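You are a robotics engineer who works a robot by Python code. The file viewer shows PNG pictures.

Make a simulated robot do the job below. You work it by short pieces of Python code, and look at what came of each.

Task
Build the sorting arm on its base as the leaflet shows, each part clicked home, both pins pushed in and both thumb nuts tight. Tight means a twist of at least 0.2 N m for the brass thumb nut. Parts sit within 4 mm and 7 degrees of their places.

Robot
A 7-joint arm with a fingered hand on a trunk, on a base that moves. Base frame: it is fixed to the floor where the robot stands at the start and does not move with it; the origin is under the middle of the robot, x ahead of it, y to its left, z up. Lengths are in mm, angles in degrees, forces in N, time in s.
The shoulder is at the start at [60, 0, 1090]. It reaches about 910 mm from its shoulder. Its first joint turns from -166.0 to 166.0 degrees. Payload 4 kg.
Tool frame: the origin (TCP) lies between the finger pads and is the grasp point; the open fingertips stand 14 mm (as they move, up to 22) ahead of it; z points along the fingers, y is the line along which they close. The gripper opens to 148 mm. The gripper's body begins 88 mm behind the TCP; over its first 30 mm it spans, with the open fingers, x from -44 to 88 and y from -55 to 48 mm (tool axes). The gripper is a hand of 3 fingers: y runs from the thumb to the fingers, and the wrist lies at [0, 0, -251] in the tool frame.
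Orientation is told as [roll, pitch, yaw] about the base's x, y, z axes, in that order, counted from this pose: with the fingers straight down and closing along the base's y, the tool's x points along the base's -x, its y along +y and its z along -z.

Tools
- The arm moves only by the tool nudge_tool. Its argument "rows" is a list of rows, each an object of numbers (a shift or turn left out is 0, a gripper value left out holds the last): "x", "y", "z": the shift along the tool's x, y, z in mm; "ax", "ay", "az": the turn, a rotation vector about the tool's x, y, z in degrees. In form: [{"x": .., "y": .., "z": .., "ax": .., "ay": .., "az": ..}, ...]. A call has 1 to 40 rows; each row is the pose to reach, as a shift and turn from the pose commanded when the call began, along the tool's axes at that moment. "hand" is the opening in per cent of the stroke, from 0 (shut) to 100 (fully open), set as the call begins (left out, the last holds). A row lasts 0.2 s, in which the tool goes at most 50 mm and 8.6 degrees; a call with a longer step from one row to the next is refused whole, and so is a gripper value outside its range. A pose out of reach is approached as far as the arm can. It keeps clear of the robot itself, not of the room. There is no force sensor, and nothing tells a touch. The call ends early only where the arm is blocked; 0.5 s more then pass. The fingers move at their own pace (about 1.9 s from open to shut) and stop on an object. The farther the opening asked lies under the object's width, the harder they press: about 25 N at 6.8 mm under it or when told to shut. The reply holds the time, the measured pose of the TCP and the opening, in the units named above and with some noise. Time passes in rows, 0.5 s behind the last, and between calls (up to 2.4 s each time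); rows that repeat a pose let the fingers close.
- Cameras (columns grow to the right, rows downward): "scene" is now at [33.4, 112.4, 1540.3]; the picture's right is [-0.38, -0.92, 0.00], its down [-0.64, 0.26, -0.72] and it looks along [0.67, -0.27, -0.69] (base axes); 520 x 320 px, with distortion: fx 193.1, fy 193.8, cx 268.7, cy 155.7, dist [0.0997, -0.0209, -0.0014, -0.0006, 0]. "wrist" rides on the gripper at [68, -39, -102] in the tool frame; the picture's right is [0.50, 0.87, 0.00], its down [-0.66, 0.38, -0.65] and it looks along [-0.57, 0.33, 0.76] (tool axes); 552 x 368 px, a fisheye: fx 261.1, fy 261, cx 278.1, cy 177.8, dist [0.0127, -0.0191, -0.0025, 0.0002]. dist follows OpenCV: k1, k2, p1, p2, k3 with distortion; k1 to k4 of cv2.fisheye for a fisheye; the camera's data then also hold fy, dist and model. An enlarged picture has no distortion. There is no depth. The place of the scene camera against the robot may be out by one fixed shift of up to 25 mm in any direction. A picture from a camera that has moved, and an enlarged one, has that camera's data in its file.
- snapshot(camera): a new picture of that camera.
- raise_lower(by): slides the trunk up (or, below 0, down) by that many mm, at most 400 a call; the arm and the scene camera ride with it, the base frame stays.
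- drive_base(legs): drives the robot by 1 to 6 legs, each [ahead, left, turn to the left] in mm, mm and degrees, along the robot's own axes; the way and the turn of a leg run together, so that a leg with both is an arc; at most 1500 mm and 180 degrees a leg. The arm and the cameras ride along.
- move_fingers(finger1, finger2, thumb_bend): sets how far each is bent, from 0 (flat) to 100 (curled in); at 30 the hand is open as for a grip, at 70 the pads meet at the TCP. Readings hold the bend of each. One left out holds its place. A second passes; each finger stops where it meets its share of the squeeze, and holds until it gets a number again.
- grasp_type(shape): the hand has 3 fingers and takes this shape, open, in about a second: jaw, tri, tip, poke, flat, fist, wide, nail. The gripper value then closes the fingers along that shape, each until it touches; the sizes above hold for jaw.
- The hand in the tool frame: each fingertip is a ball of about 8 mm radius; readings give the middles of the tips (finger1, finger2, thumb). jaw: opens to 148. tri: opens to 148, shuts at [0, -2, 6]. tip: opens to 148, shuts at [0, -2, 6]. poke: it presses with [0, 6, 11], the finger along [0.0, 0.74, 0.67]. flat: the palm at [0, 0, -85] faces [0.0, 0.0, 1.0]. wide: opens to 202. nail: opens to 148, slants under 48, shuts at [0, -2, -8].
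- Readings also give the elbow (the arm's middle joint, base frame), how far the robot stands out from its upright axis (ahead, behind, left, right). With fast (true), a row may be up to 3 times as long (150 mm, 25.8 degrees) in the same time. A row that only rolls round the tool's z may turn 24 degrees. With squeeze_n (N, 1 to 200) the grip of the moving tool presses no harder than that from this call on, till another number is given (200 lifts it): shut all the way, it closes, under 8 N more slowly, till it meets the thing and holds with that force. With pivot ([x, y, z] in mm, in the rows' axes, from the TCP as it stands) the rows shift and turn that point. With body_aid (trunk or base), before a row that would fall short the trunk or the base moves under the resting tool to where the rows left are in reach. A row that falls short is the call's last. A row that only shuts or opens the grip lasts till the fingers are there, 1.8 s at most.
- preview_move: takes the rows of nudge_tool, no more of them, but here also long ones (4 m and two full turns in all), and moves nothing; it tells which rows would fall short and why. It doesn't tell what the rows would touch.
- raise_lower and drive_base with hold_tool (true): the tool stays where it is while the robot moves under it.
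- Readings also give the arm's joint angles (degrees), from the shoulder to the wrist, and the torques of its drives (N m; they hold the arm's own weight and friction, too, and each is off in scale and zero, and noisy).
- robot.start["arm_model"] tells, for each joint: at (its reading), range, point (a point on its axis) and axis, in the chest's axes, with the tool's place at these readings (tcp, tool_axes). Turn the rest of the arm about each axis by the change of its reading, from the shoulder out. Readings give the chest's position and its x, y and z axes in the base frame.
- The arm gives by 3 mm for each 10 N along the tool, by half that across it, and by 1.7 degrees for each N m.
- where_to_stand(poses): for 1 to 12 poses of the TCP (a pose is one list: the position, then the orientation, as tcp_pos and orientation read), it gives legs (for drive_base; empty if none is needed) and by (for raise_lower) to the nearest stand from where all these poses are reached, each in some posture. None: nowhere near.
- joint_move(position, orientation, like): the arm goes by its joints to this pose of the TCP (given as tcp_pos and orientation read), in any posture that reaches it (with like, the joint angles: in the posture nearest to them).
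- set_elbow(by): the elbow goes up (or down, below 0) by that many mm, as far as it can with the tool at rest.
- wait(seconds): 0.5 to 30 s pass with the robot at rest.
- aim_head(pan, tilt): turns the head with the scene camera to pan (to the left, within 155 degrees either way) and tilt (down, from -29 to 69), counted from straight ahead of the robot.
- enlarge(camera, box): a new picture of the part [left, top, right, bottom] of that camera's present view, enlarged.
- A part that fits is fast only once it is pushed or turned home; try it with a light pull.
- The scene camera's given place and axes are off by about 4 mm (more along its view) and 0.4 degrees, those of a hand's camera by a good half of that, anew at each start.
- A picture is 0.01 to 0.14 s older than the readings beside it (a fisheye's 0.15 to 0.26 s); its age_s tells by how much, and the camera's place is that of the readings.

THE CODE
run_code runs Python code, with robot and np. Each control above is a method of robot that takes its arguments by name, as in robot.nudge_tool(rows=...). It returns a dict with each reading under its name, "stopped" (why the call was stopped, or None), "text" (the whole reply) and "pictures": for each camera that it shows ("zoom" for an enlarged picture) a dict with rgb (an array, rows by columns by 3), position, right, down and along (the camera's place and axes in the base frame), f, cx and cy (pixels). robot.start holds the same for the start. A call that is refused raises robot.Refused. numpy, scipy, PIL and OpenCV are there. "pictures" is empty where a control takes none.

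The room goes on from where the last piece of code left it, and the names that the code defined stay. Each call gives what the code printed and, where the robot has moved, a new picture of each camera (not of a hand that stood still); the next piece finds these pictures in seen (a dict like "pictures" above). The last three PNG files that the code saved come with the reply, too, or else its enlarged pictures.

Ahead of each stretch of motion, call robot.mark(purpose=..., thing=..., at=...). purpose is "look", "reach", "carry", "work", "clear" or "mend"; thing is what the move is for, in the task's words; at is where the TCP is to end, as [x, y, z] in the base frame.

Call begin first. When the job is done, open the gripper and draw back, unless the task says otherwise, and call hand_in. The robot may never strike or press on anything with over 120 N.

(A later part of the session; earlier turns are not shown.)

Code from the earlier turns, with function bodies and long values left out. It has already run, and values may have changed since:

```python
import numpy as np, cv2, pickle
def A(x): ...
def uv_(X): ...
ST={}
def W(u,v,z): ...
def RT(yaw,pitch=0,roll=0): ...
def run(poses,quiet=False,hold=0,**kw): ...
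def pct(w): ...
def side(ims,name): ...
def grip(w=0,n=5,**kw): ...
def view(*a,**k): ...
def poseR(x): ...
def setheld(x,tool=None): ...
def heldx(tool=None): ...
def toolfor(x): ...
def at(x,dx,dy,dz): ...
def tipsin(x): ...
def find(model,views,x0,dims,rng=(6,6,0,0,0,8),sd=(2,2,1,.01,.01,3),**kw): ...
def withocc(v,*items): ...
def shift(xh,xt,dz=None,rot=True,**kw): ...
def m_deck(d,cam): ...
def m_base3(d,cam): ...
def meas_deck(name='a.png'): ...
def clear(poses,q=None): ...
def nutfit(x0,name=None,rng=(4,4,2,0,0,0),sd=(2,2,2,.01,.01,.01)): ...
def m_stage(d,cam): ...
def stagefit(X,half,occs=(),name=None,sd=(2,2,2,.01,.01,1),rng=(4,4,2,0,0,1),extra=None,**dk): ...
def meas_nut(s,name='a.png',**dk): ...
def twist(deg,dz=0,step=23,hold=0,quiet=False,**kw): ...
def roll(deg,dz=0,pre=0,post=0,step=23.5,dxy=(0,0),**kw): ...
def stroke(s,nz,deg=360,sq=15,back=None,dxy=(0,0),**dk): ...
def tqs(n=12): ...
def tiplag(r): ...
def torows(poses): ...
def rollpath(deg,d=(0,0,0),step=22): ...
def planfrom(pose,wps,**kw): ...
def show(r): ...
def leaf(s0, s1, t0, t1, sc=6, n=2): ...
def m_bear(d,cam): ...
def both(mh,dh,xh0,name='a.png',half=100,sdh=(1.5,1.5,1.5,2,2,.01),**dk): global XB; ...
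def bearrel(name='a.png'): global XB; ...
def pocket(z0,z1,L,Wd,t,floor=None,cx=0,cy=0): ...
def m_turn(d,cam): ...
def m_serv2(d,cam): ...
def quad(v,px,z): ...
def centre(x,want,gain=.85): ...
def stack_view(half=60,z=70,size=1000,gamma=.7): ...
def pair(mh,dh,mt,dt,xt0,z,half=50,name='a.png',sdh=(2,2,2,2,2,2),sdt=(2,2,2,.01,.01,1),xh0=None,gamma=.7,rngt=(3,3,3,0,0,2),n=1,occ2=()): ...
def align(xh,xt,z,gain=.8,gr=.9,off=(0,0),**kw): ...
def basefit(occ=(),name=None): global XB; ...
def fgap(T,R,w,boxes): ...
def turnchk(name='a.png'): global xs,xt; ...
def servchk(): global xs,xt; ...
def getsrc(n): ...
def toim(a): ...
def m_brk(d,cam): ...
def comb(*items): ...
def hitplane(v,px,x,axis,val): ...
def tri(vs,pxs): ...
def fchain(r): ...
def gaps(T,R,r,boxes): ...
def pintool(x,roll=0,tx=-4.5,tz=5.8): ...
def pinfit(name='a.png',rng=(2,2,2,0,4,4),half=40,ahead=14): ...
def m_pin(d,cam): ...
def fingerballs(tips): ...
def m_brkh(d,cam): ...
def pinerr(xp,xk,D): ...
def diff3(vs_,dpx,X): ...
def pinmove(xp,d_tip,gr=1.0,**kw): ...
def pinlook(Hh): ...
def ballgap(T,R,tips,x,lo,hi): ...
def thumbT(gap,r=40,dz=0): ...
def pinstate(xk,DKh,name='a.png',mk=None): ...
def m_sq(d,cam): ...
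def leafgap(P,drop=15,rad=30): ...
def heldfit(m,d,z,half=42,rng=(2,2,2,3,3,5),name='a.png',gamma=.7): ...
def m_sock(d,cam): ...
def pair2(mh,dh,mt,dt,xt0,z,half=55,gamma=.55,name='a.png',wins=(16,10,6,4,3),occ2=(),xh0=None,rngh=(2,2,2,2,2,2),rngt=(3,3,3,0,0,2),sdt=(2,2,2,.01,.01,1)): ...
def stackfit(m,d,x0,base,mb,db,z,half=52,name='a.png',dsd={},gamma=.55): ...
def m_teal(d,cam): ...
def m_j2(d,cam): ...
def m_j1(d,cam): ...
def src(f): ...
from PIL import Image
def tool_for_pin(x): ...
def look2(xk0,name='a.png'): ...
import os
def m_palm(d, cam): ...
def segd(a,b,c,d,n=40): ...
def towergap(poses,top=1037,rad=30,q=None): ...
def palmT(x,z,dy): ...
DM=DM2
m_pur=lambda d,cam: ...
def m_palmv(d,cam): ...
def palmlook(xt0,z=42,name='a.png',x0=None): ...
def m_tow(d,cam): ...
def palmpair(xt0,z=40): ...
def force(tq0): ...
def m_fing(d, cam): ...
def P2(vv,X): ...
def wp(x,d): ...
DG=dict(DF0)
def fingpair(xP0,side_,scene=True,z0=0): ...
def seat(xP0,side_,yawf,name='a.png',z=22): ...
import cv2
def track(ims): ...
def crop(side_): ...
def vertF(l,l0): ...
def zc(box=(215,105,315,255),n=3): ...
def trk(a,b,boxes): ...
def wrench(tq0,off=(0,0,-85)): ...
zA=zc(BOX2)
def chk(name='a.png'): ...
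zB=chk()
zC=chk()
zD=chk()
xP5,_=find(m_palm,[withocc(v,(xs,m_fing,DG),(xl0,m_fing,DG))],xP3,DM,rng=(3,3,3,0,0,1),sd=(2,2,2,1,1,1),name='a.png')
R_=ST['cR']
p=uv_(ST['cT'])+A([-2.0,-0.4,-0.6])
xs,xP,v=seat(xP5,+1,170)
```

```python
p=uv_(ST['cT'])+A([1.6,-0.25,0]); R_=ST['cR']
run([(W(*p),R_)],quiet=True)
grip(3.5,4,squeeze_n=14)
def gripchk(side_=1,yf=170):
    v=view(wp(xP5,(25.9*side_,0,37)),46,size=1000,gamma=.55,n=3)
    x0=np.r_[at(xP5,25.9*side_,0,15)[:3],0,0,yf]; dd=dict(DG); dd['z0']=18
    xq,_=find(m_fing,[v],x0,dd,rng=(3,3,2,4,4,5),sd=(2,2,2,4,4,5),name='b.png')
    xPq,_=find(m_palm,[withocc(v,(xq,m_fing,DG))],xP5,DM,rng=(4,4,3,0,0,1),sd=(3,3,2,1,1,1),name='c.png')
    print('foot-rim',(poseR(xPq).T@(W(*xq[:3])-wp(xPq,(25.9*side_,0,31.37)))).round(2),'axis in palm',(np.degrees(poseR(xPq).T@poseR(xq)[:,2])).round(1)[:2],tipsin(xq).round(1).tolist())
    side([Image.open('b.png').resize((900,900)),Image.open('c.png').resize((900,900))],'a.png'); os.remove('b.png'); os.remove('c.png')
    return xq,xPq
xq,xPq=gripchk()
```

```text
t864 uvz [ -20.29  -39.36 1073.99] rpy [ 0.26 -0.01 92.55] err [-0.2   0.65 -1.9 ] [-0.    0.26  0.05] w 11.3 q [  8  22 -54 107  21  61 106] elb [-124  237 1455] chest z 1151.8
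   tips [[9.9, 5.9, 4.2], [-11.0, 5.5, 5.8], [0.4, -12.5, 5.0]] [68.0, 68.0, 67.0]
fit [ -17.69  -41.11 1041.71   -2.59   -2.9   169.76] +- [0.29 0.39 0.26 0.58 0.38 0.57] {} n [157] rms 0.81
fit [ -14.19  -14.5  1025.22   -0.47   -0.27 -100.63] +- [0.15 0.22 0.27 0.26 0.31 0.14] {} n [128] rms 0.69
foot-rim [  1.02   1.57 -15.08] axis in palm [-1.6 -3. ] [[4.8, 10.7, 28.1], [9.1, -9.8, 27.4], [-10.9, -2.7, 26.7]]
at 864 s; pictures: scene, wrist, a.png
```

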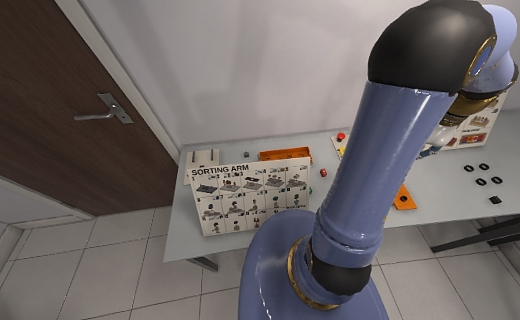

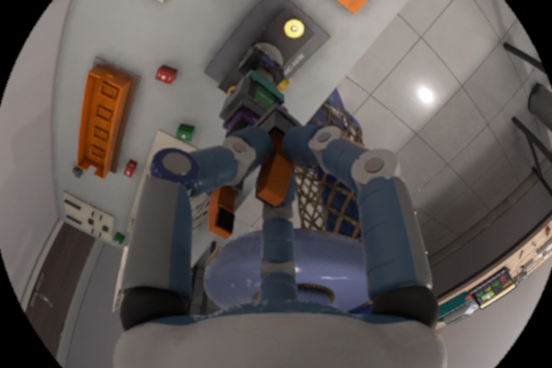

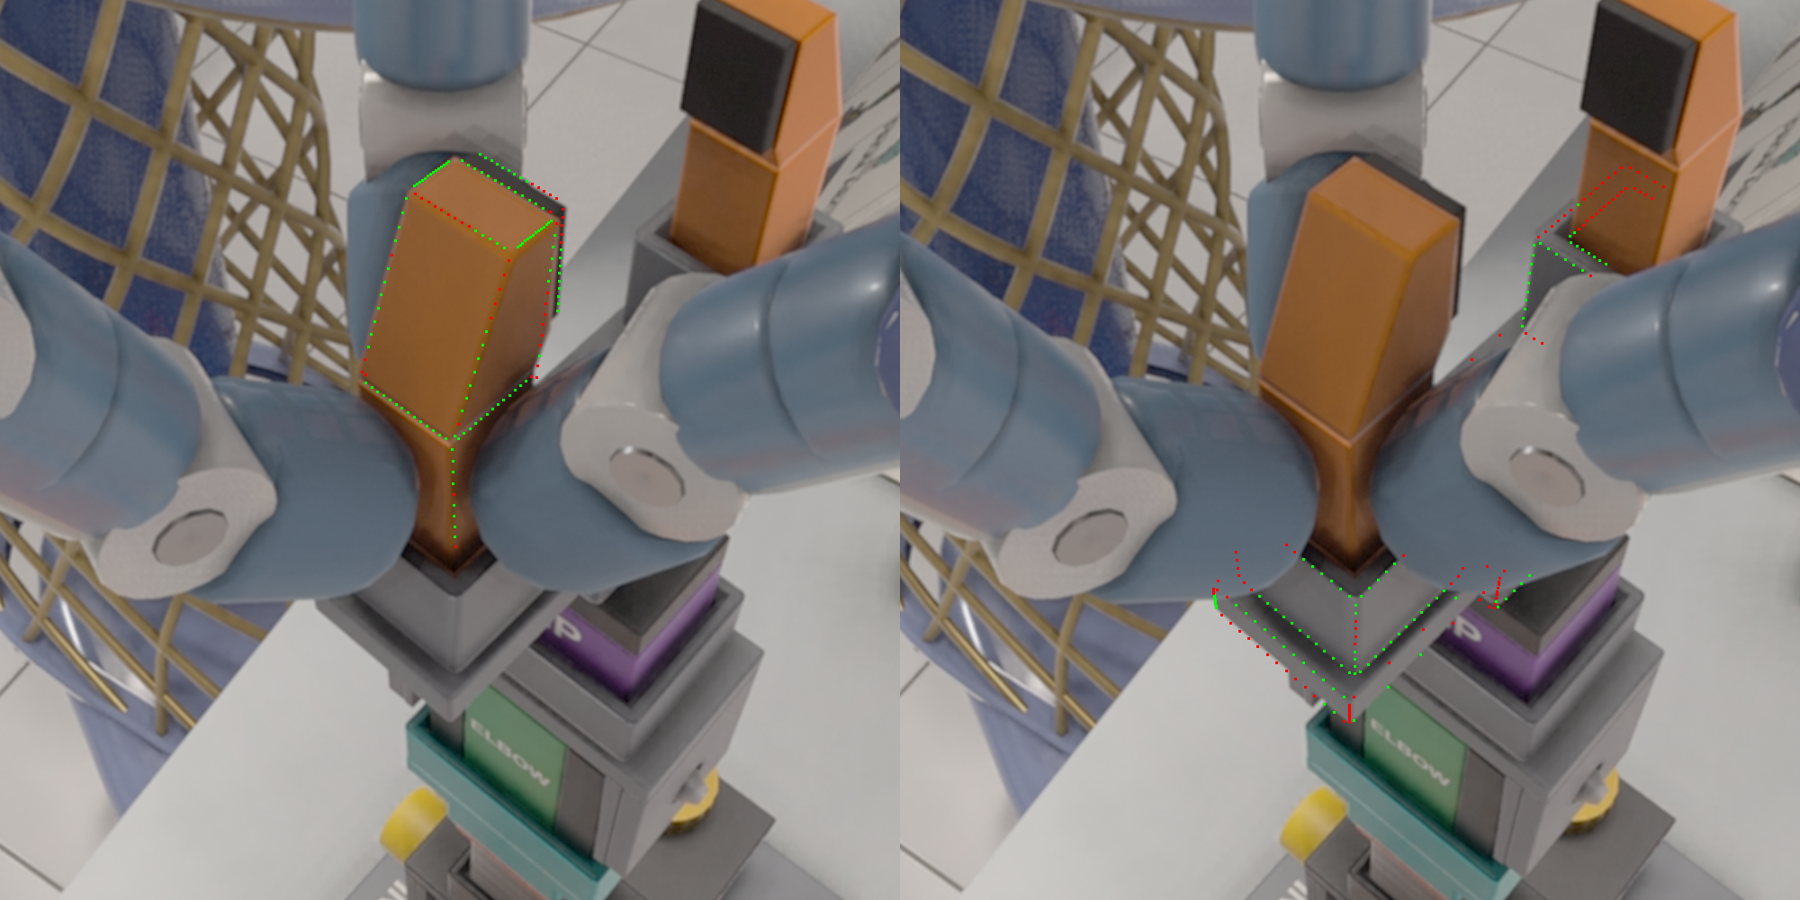

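```python
setheld(xq)
p=uv_(ST['cT']); R_=ST['cR']
robot.mark(purpose="mend",thing="second orange finger, lift clear",at=[float(a) for a in W(p[0],p[1],p[2]+30)])
run([(W(p[0],p[1],p[2]+d),R_) for d in (4,11,19,26,30)])
x0=heldx()
v=view(W(*at(x0,0,0,14)[:3]),46,size=1000,gamma=.55,n=2)
xh,_=find(m_fing,[v],x0,DG,rng=(3,3,2,4,4,5),sd=(1,1,.6,3,3,3),name='a.png'); setheld(xh)
xh,xP,v,vs=fingpair(xP5,+1,scene=False)
```

```text
held [ 1.87 -2.67 32.27]
t865 uvz [ -18.58  -38.95 1104.11] rpy [ 0.34 -0.06 92.48] err [ 1.51  1.07 -1.77] [ 0.05  0.35 -0.02] w 11.3 q [  7  20 -56 104  18  65 108] elb [-138  240 1461] chest z 1151.8
fit [ -17.78  -39.26 1073.34    1.21    0.5   169.9 ] +- [0.11 0.13 0.25 0.18 0.13 0.42] {} n [182] rms 0.72
held [ 0.38 -0.96 30.76]
fit [ -17.81  -39.28 1073.34    1.19    0.58  170.25] +- [0.1  0.13 0.25 0.18 0.13 0.44] {} n [182] rms 0.75
fit [ -12.6   -13.4  1028.08    0.23   -0.14 -100.16] +- [0.11 0.21 0.56 0.2  0.18 0.18] {} n [251] rms 0.8
foot-socket [ 0.3  -0.49 14.  ] rot [  1.2   0.6 170.2] -100.2 J [-0.57, -9.87, -1.82, -5.67, -0.03, 0.01, 0.08] [[4.9, 10.2, 26.7], [8.9, -10.2, 24.7], [-11.1, -2.9, 25.8]]
held [ 0.4  -0.93 30.77]
at 865 s; pictures: scene, wrist, a.png
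```

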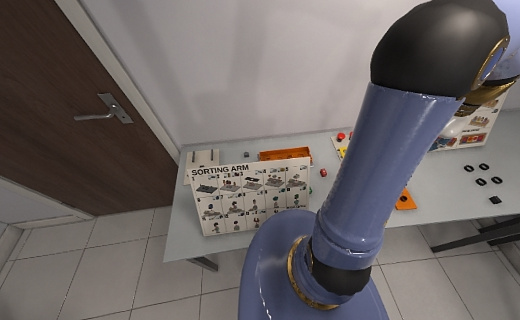

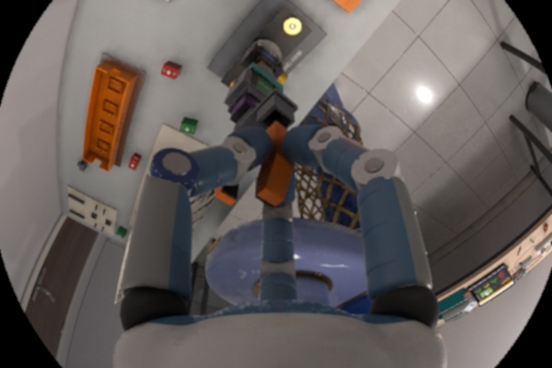

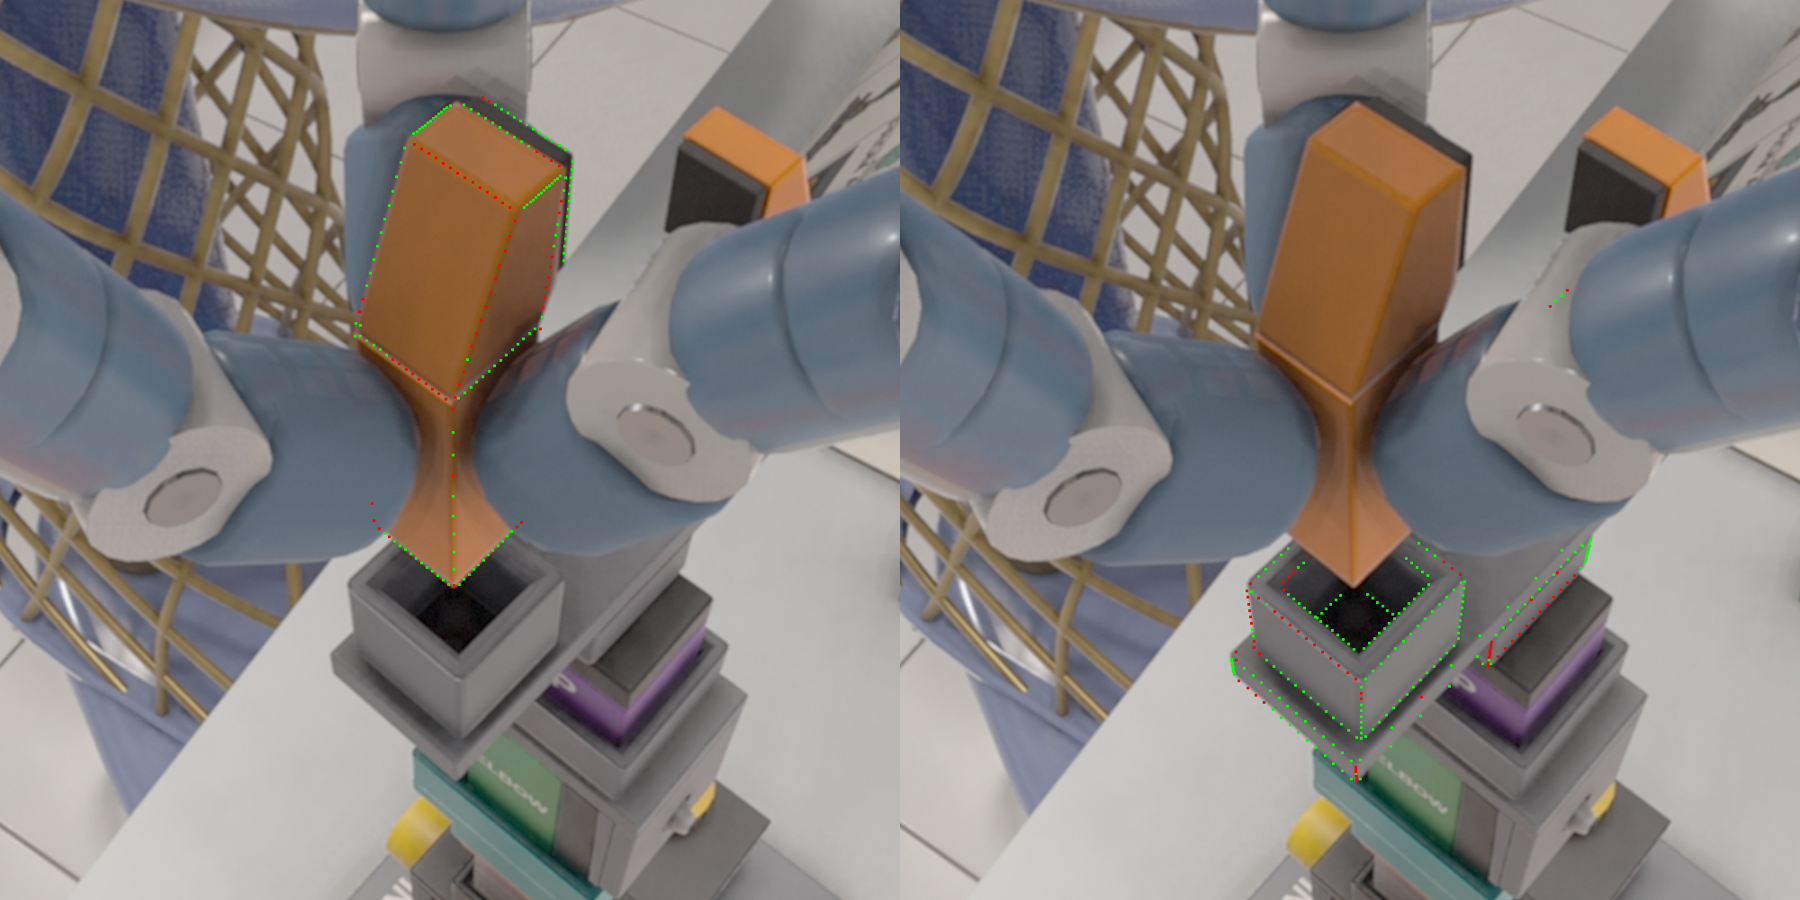

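```python
xt=np.r_[at(xP,25.9,0,31.37+2.5)[:3],0,0,xP[5]+270]
robot.mark(purpose="mend",thing="second orange finger, press home again",at=[float(a) for a in toolfor(np.r_[at(xP,25.9,0,15.2)[:3],0,0,xP[5]+270])[0]])
shift(xh,xt)
xh,xP,v,vs=fingpair(xP5,+1,scene=False)
print(uv_(ST['cT']))
```

```text
t866 uvz [ -19.54  -37.98 1093.41] rpy [-0.01  1.1  92.04] err [ 0.21  1.   -1.07] [ 0.09  0.52 -0.06] w 11.3 q [  6  20 -56 106  18  62 109] elb [-140  241 1464] chest z 1151.8
fit [ -18.55  -39.01 1062.69    0.01    0.18  169.75] +- [0.1  0.13 0.25 0.18 0.13 0.44] {} n [181] rms 0.74
fit [ -14.91  -13.72 1024.96    0.22   -0.24 -100.06] +- [0.13 0.17 0.38 0.18 0.18 0.15] {} n [231] rms 0.88
foot-socket [-0.52  0.95  6.48] rot [  0.    0.2 169.8] -100.1 J [-0.2, -9.61, -1.83, -5.44, 0.03, -0.1, 0.03] [[4.9, 10.2, 26.7], [8.9, -10.3, 24.7], [-11.1, -3.0, 25.8]]
held [ 0.47 -0.95 30.73]
[ -19.75  -38.98 1094.47]
at 866 s; pictures: scene, wrist, a.png
```

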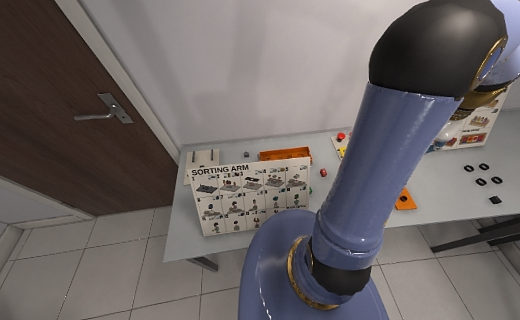

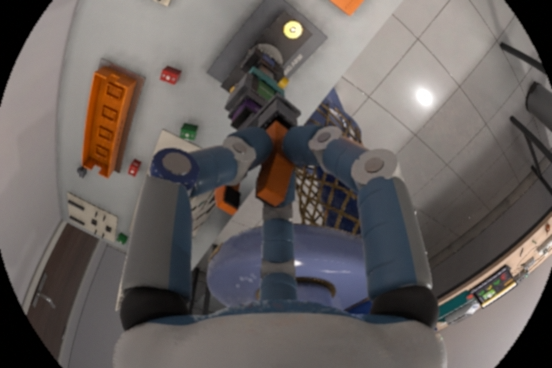

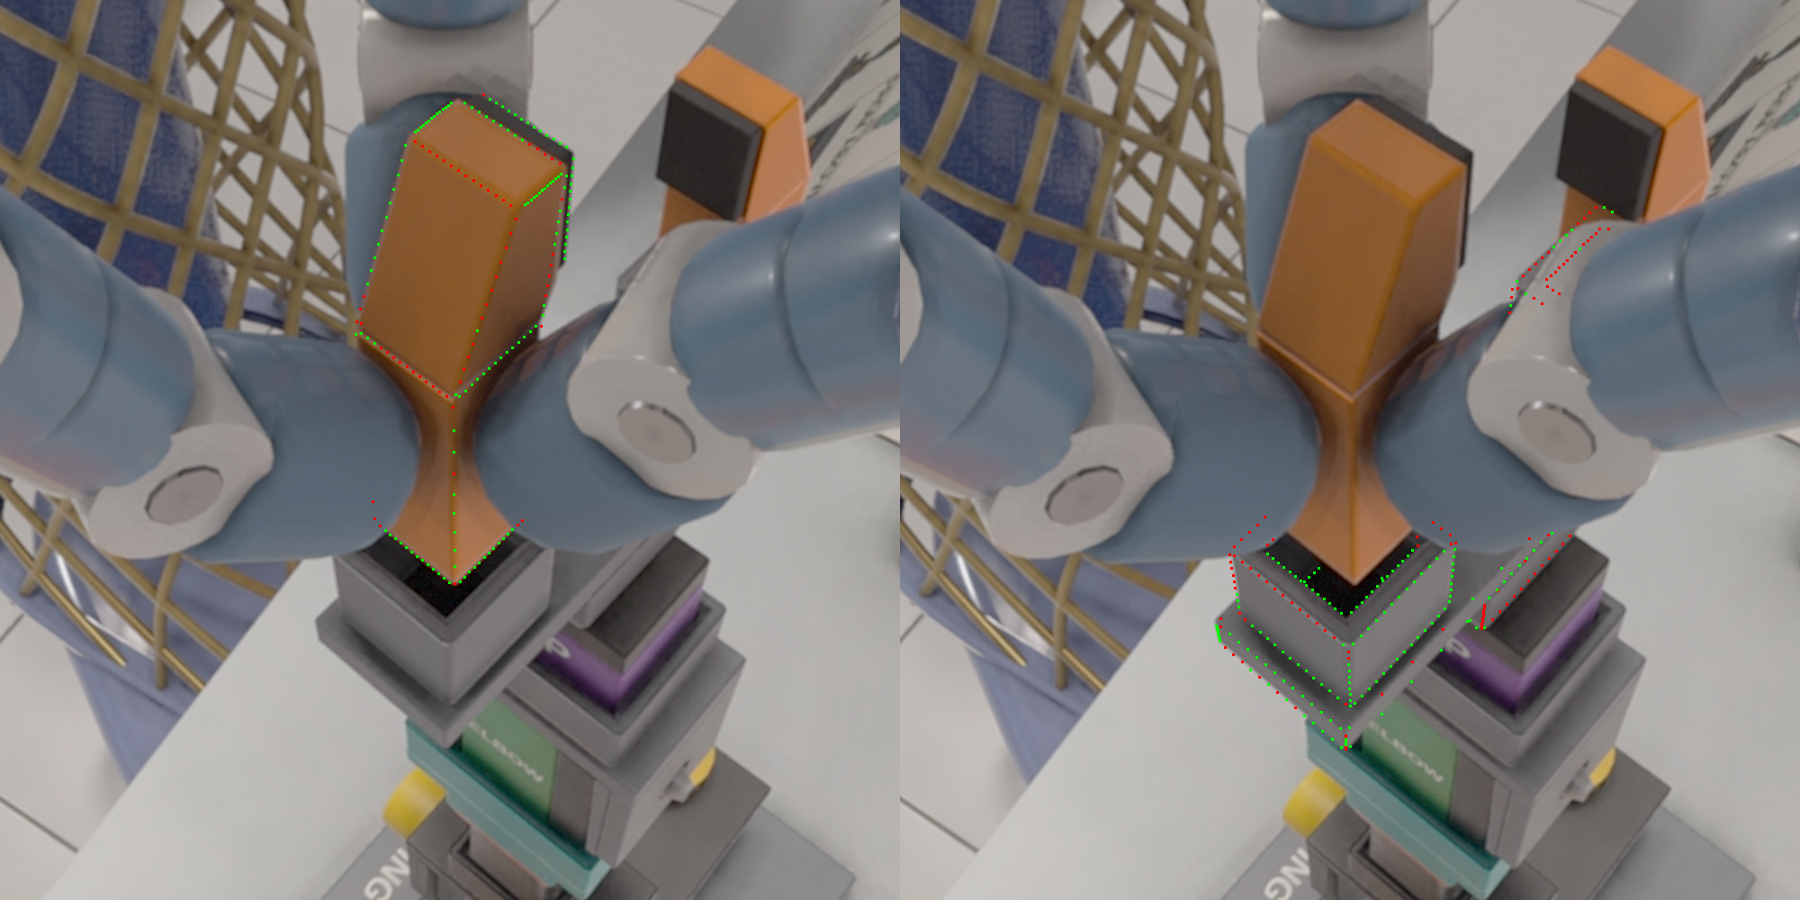

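```python
tq0=ST['r']['joint torques']
p=uv_(ST['cT'])+A([-0.66,-0.9,0]); R_=ST['cR']
run([(W(p[0],p[1],z),R_) for z in np.arange(1092.5,1076.4,-1.0)])
force(tq0)
xh,xP,v,vs=fingpair(xP5,+1,scene=False,z0=14)
```

```text
t870 uvz [ -19.91  -37.89 1075.08] rpy [-0.1   1.07 92.06] err [ 0.49  2.   -1.42] [ 0.12  0.43 -0.04] w 11.3 q [  7  21 -55 108  20  60 108] elb [-131  240 1458] chest z 1151.8
force by hand (u,v,z) [ 0.2 -0.1 -0.5]
fit [ -18.94  -39.48 1044.63   -0.55    0.16  169.76] +- [0.23 0.39 0.26 0.55 0.3  0.57] {} n [151] rms 0.81
fit [ -13.33  -14.52 1028.23    0.21   -0.28 -100.3 ] +- [0.12 0.18 0.26 0.18 0.22 0.12] {} n [153] rms 0.75
foot-socket [ -0.41  -0.99 -14.86] rot [ -0.6   0.2 169.8] -100.3 J [-0.13, -9.6, -1.66, -5.32, 0.08, -0.15, -0.02] [[4.9, 9.9, 26.3], [9.0, -10.6, 24.5], [-11.1, -3.3, 25.5]]
held [ 1.06 -0.87 30.48]
at 870 s; pictures: scene, wrist, a.png
```

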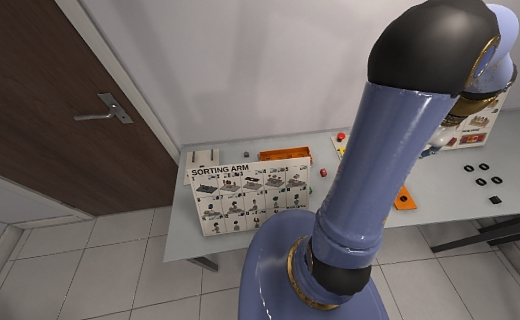

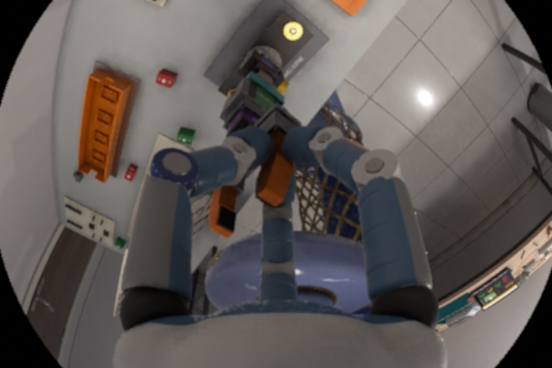

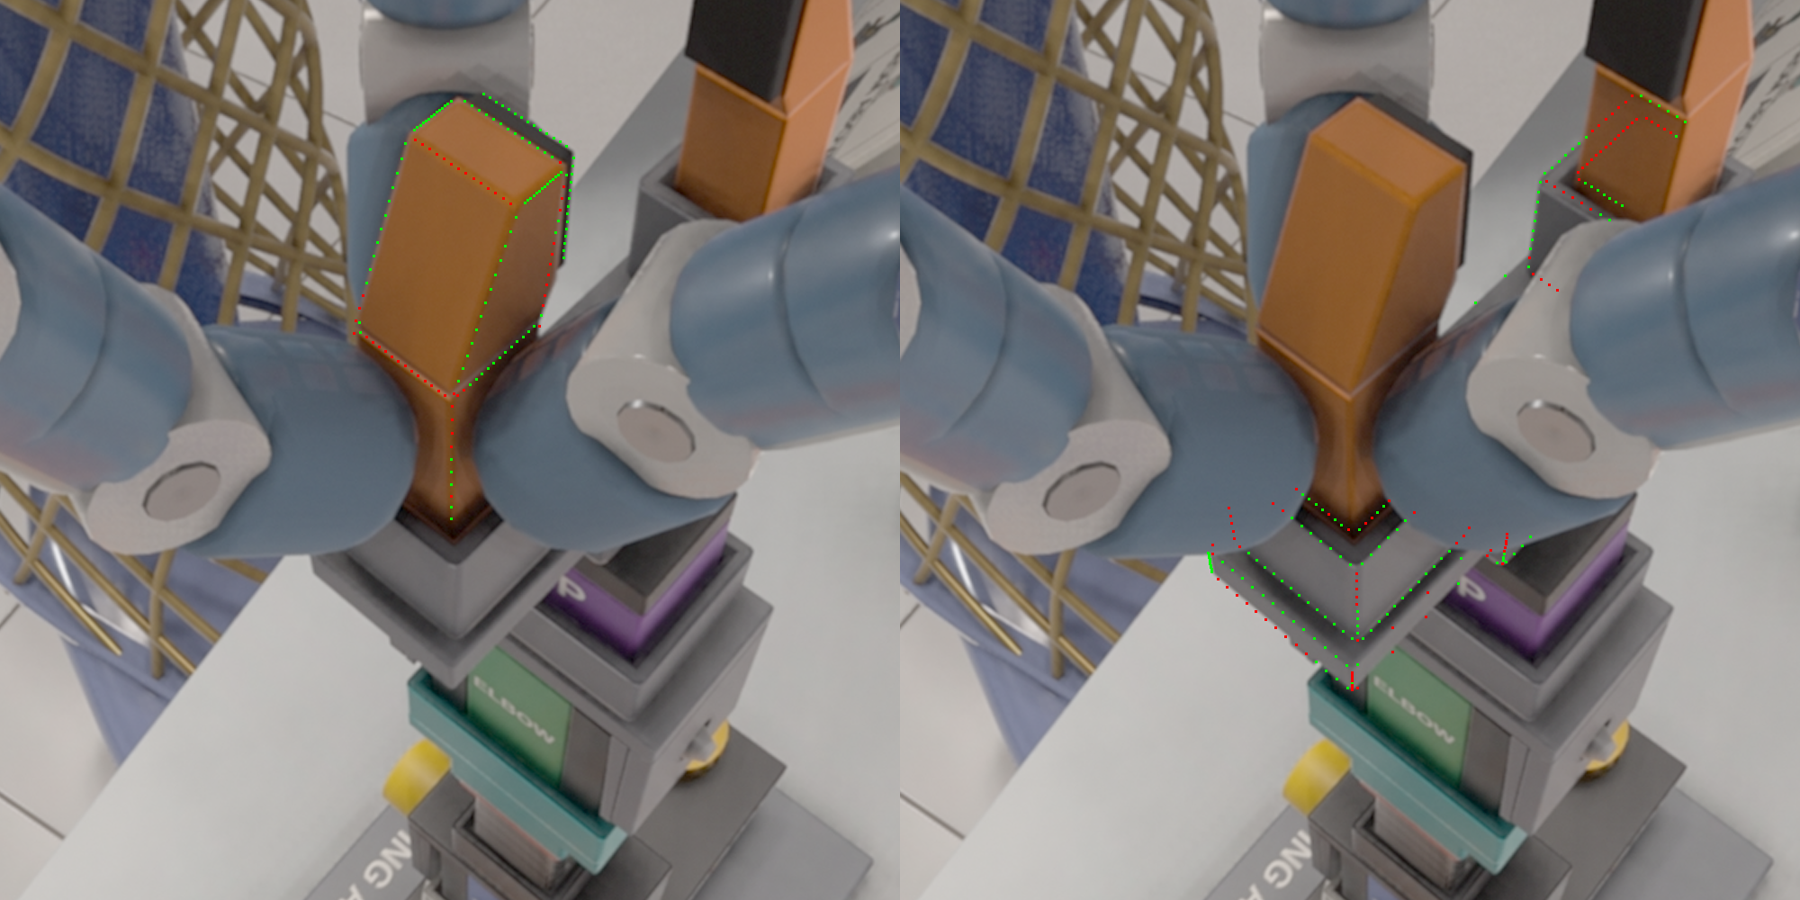

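```python
robot.mark(purpose="work",thing="second orange finger, press home",at=[float(a) for a in W(p[0],p[1],1070)])
tq0=ST['r']['joint torques']; z0_=zc()
BX=[(288,35,348,92),(305,175,378,238),(105,385,190,490),(270,295,355,352)]
zs=[z0_]
for seg_ in ((1075.7,1074.9,1074.1,1073.3),(1072.3,1071.3,1070.3,1069.3)):
    run([(W(p[0],p[1],z),R_) for z in seg_],quiet=True); force(tq0)
    zs.append(zc()); print(seg_[-1],'socket,knee,leftpad,top',trk(z0_,zs[-1],BX),ST['r']['fingertips'])
side([Image.fromarray((255*(a/255)**.55).astype(np.uint8)) for a in zs],'a.png')
```

```text
force by hand (u,v,z) [ 0.1  0.2 -3.3]
1073.3 socket,knee,leftpad,top [[-0.1, 6.9], [0.0, -0.0], [-1.6, 11.9], [0.0, -0.0]] [[9.9, 5.9, 4.2], [-11.1, 5.7, 4.4], [0.4, -12.5, 5.0]]
force by hand (u,v,z) [ 0.4  0.8 -9.9]
1069.3 socket,knee,leftpad,top [[0.6, 6.1], [-0.2, -0.9], [-0.8, 13.8], [-0.1, -0.4]] [[11.5, 5.2, 5.7], [-11.1, 5.7, 4.4], [0.4, -12.5, 5.0]]
at 872 s; pictures: scene, wrist, a.png
```

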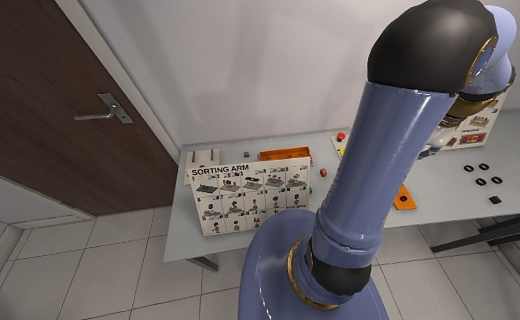

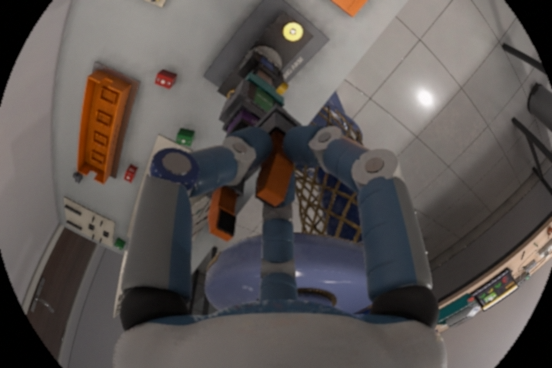

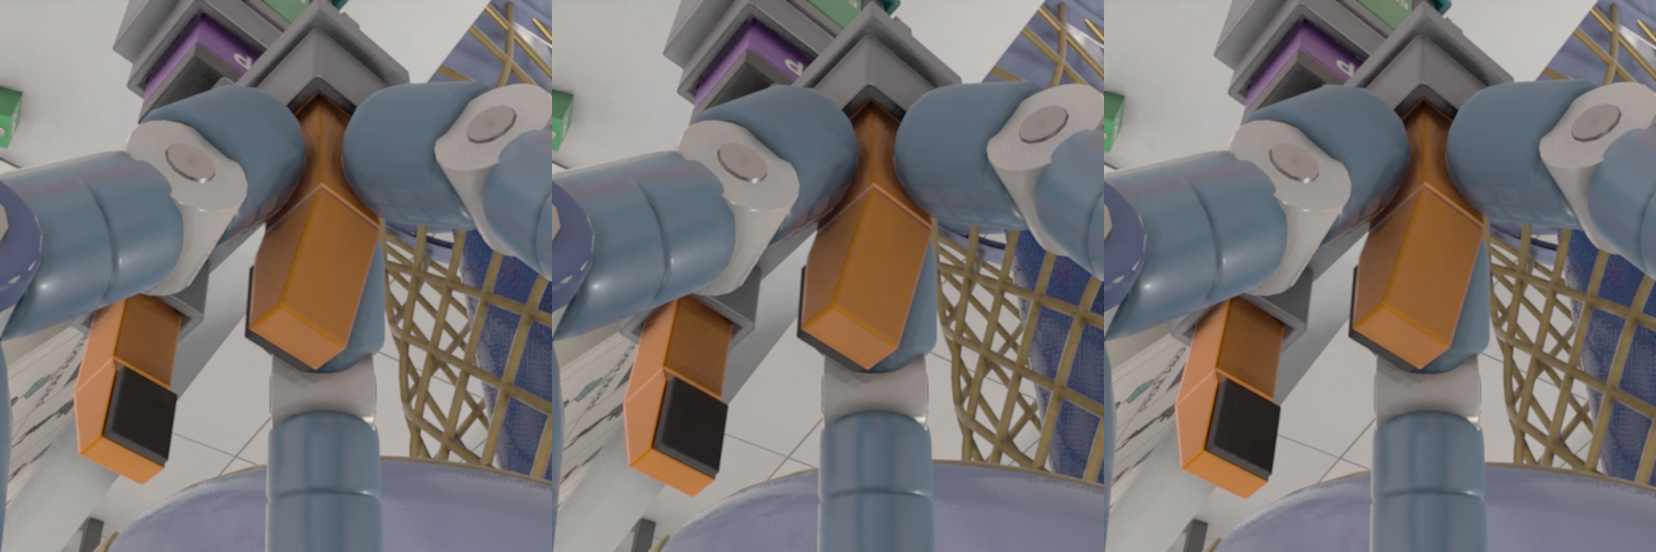

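```python
robot.mark(purpose="work",thing="second orange finger, light pull",at=[float(a) for a in W(p[0],p[1],1076.2)])
zref=zs[-1]; zs=[]
for z in (1073.6,1074.6,1075.4,1076.2):
    run([(W(p[0],p[1],z),R_)],quiet=True); force(tq0)
    zs.append(zc()); t_=trk(zref,zs[-1],BX); print(z,'socket,knee,leftpad,top',t_,'rel',round(t_[0][1]-t_[1][1],1))
side([Image.fromarray((255*(a/255)**.55).astype(np.uint8)) for a in (zref,zs[1],zs[3])],'a.png')
```

```text
force by hand (u,v,z) [ 0.3  0.2 -1.5]
1073.6 socket,knee,leftpad,top [[0.2, -0.1], [0.3, -0.3], [-0.5, -0.4], [-0.1, -0.3]] rel 0.2
force by hand (u,v,z) [-0.1  0.1  1.6]
1074.6 socket,knee,leftpad,top [[0.6, -0.0], [0.2, -0.2], [-0.8, -1.4], [0.3, -0.5]] rel 0.2
force by hand (u,v,z) [-0.2  0.2  1.6]
1075.4 socket,knee,leftpad,top [[1.8, 0.1], [0.0, 0.0], [1.1, -3.7], [0.3, -0.5]] rel 0.1
force by hand (u,v,z) [-0.1  0.5  2.6]
1076.2 socket,knee,leftpad,top [[1.7, 0.1], [0.0, 0.0], [1.1, -3.8], [0.3, -0.5]] rel 0.1
at 873 s; pictures: scene, wrist, a.png
```

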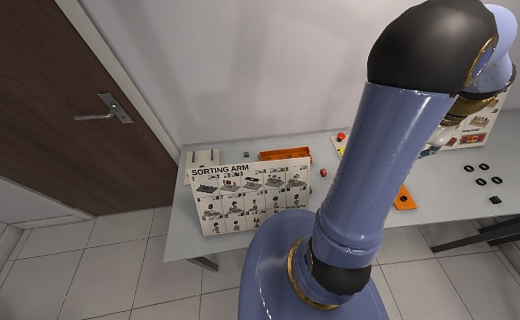

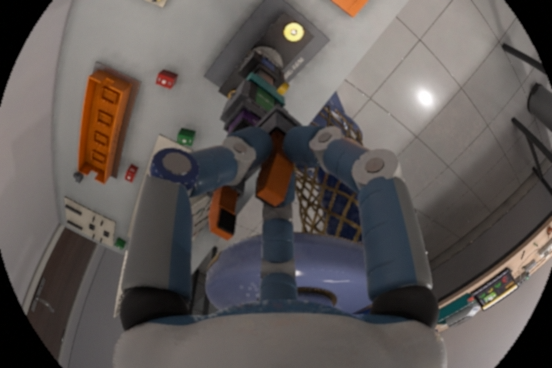

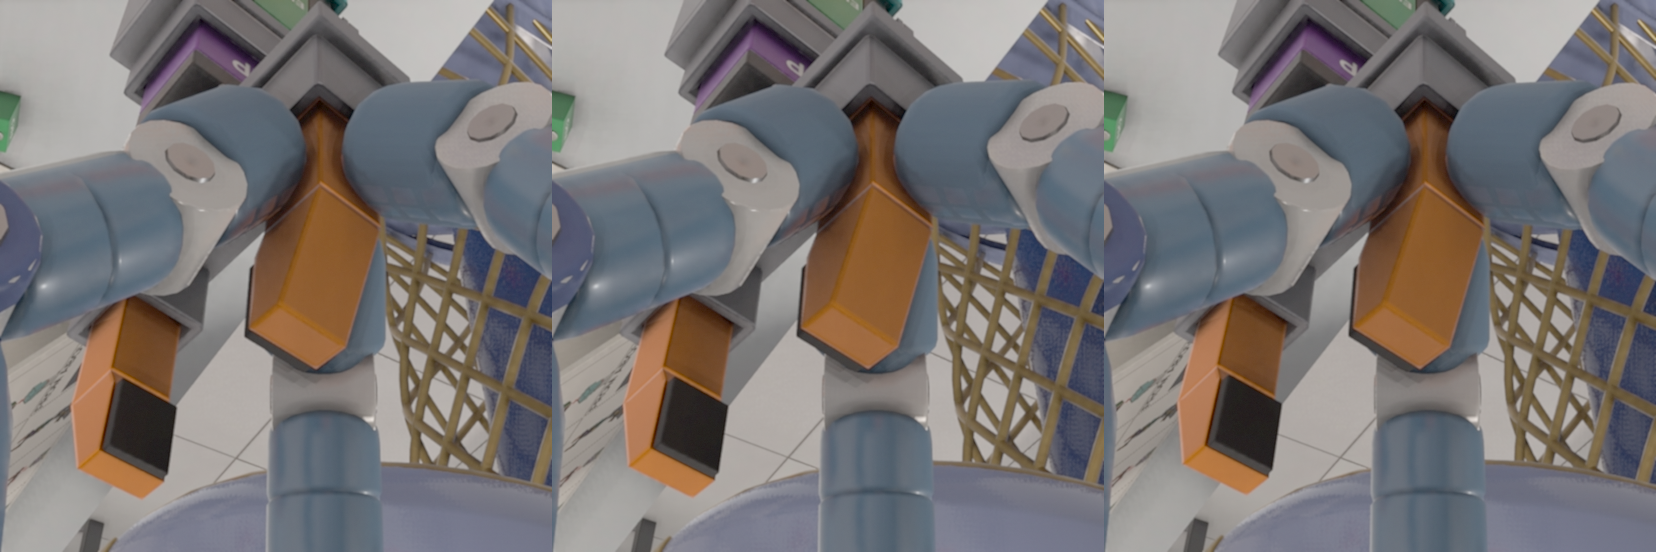

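```python
for z in (1077.2,):
    run([(W(p[0],p[1],z),R_)],hold=1); force(tq0)
    zs.append(zc()); t_=trk(zref,zs[-1],BX); print(z,'socket,knee,leftpad,top',t_,'rel',round(t_[0][1]-t_[1][1],1))
side([Image.fromarray((255*(a/255)**.55).astype(np.uint8)) for a in (z0_,zref,zs[-1])],'a.png')
```

```text
t874 uvz [ -20.46  -38.7  1075.45] rpy [-0.02  1.06 92.04] err [-0.05  1.19 -1.75] [ 0.13  0.51 -0.06] w 11.6 q [  7  22 -55 108  20  60 108] elb [-131  240 1459] chest z 1151.8
force by hand (u,v,z) [-0.1  0.1  1.5]
1077.2 socket,knee,leftpad,top [[1.2, -2.0], [0.0, 0.0], [1.5, -8.4], [0.2, -0.5]] rel -2.0
at 874 s; pictures: scene, wrist, a.png
```

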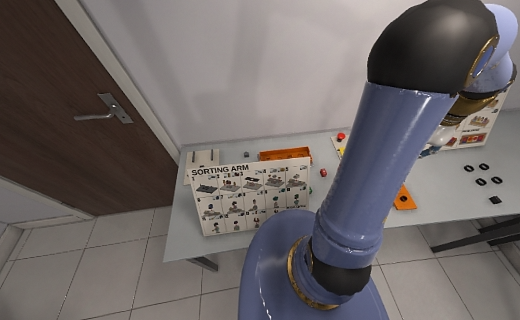

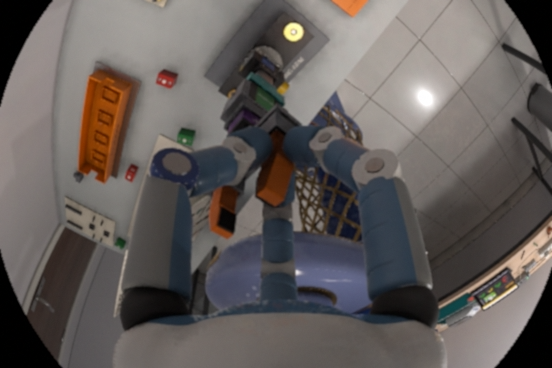

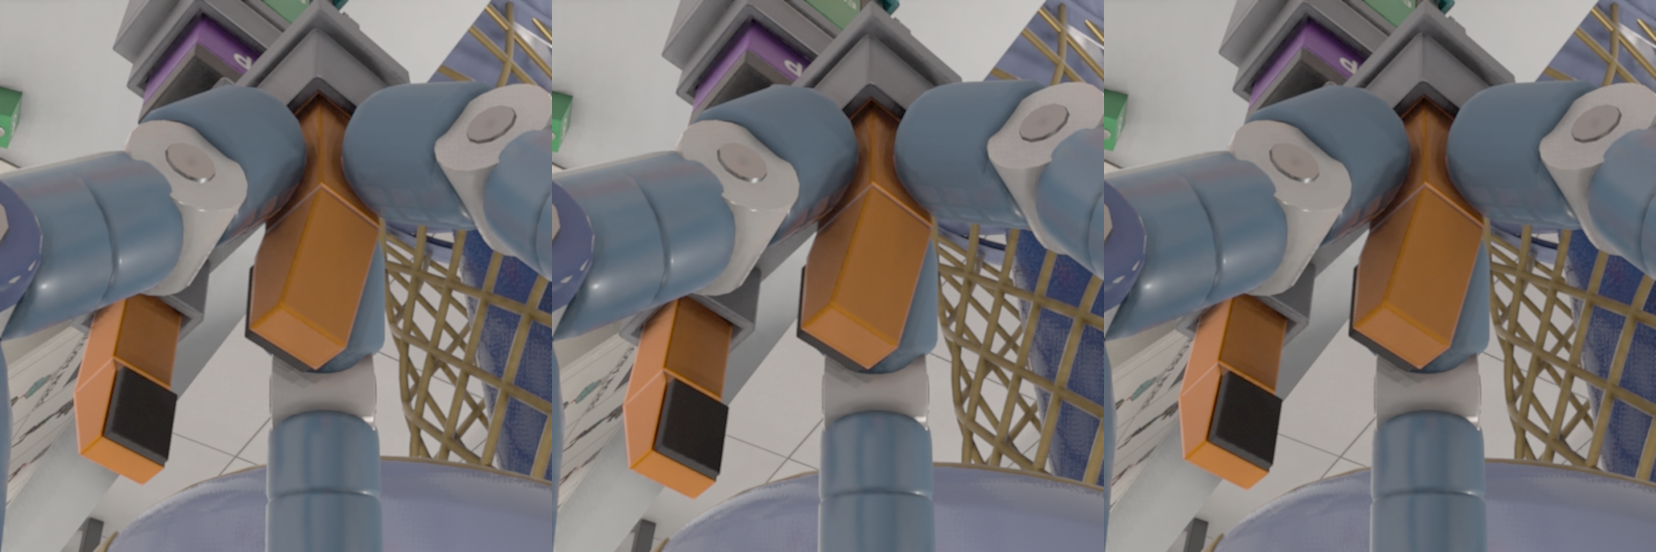

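```python
for z in (1079.2,):
    run([(W(p[0],p[1],z),R_)],hold=1); force(tq0)
    zs.append(zc()); t_=trk(zref,zs[-1],BX); print(z,'socket,knee,leftpad,top',t_,'rel',round(t_[0][1]-t_[1][1],1))
side([Image.fromarray((255*(a/255)**.55).astype(np.uint8)) for a in (z0_,zref,zs[-1])],'a.png')
```

```text
t874 uvz [ -18.53  -38.55 1078.38] rpy [-0.01  1.03 92.01] err [ 1.88  1.34 -0.82] [ 0.16  0.52 -0.09] w 11.6 q [  7  21 -55 108  20  60 108] elb [-131  244 1458] chest z 1151.8
force by hand (u,v,z) [-0.3  0.4  1.7]
1079.2 socket,knee,leftpad,top [[1.2, -9.2], [0.0, 0.0], [3.6, -21.0], [0.3, -0.4]] rel -9.2
at 874 s; pictures: scene, wrist, a.png
```

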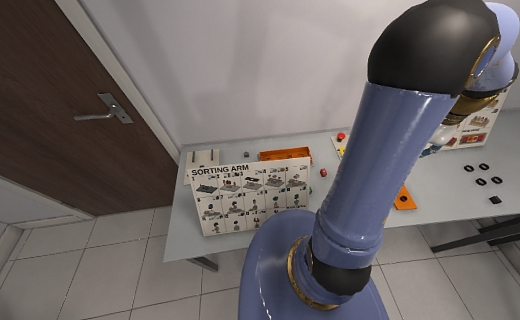

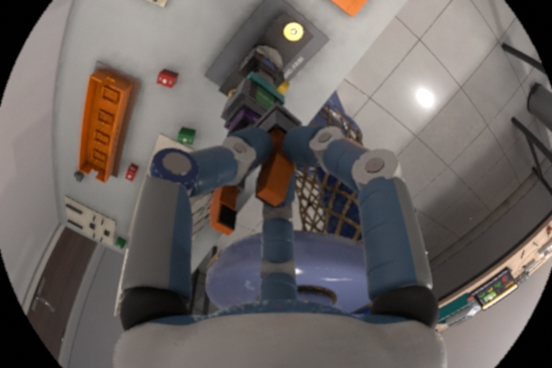

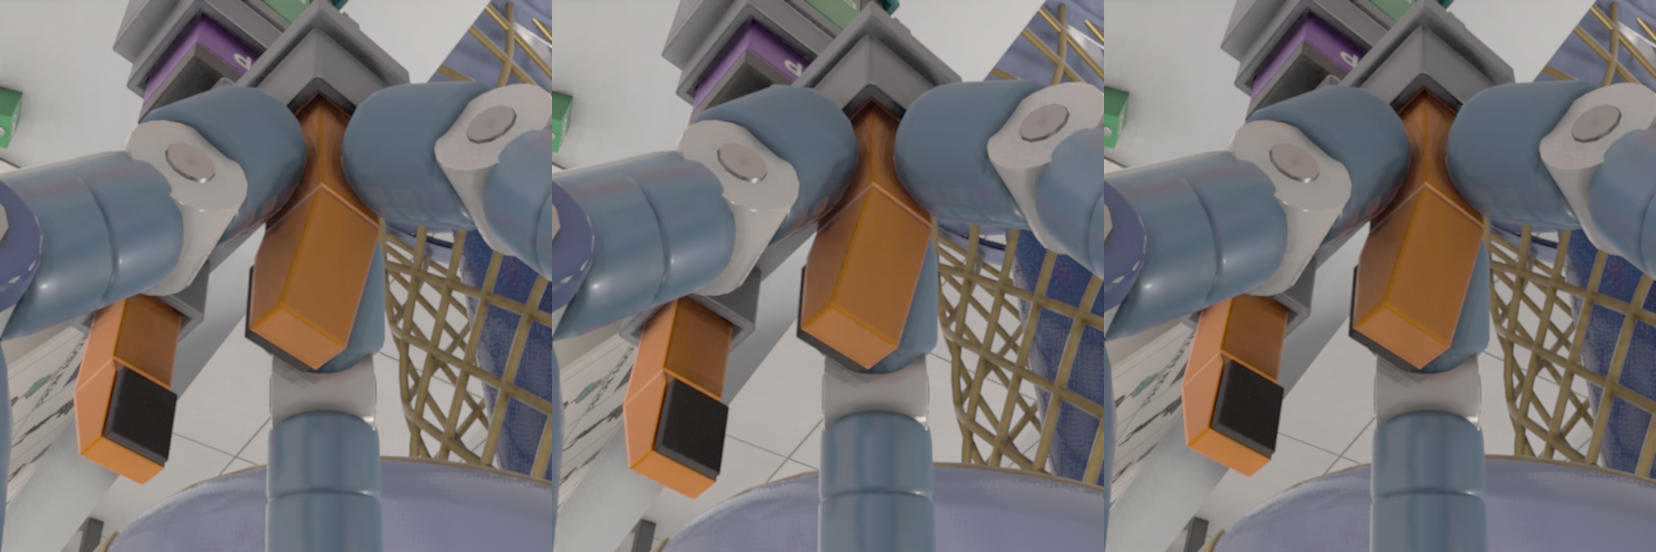

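```python
ims=[]
for a in (zA,zB,zC,zD):
    g_=(255*(a/255)**.45).astype(np.uint8)
    o=trk(zA,a,[(128,315,228,385)])[0]
    M_=np.float32([[4,0,-4*(100+o[0])],[0,4,-4*(345+o[1])]])
    ims.append(Image.fromarray(cv2.warpAffine(g_,M_,(600,640),flags=cv2.INTER_CUBIC))); print(o)
W_=Image.new('RGB',(1200,1280))
for i,im in enumerate(ims): W_.paste(im,((i%2)*600,(i//2)*640))
W_.save('a.png')
def edges(im,y0,y1):
    a=np.asarray(im).astype(float)[y0:y1].mean(0); o=a[:,0]-a[:,2]
    th=0.5*(np.percentile(o,85)+np.percentile(o,5)); idx=np.where(o>th)[0]; 
    l=idx[0]; r=idx[-1]
    return round(l-(o[l]-th)/(o[l]-o[l-1]),1), round(r+(o[r]-th)/(o[r]-o[r+1]),1)
for im in ims: print([edges(im,y,y+20) for y in (320,380,440,480)])
```

```text
[-0.0, -0.0]
[0.3, 12.1]
[-0.5, 17.1]
[1.8, 17.6]
[(np.float64(111.9), np.float64(479.6)), (np.float64(103.3), np.float64(461.0)), (np.float64(95.0), np.float64(442.8)), (np.float64(88.1), np.float64(440.5))]
[(np.float64(111.7), np.float64(483.6)), (np.float64(103.0), np.float64(466.6)), (np.float64(92.0), np.float64(445.0)), (np.float64(82.0), np.float64(410.7))]
[(np.float64(111.8), np.float64(489.6)), (np.float64(103.7), np.float64(471.0)), (np.float64(90.3), np.float64(446.1)), (np.float64(79.5), np.float64(331.9))]
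[(np.float64(102.9), np.float64(480.7)), (np.float64(95.5), np.float64(462.6)), (np.float64(81.4), np.float64(434.1)), (np.float64(70.8), np.float64(315.6))]
at 874 s; pictures: a.png
```

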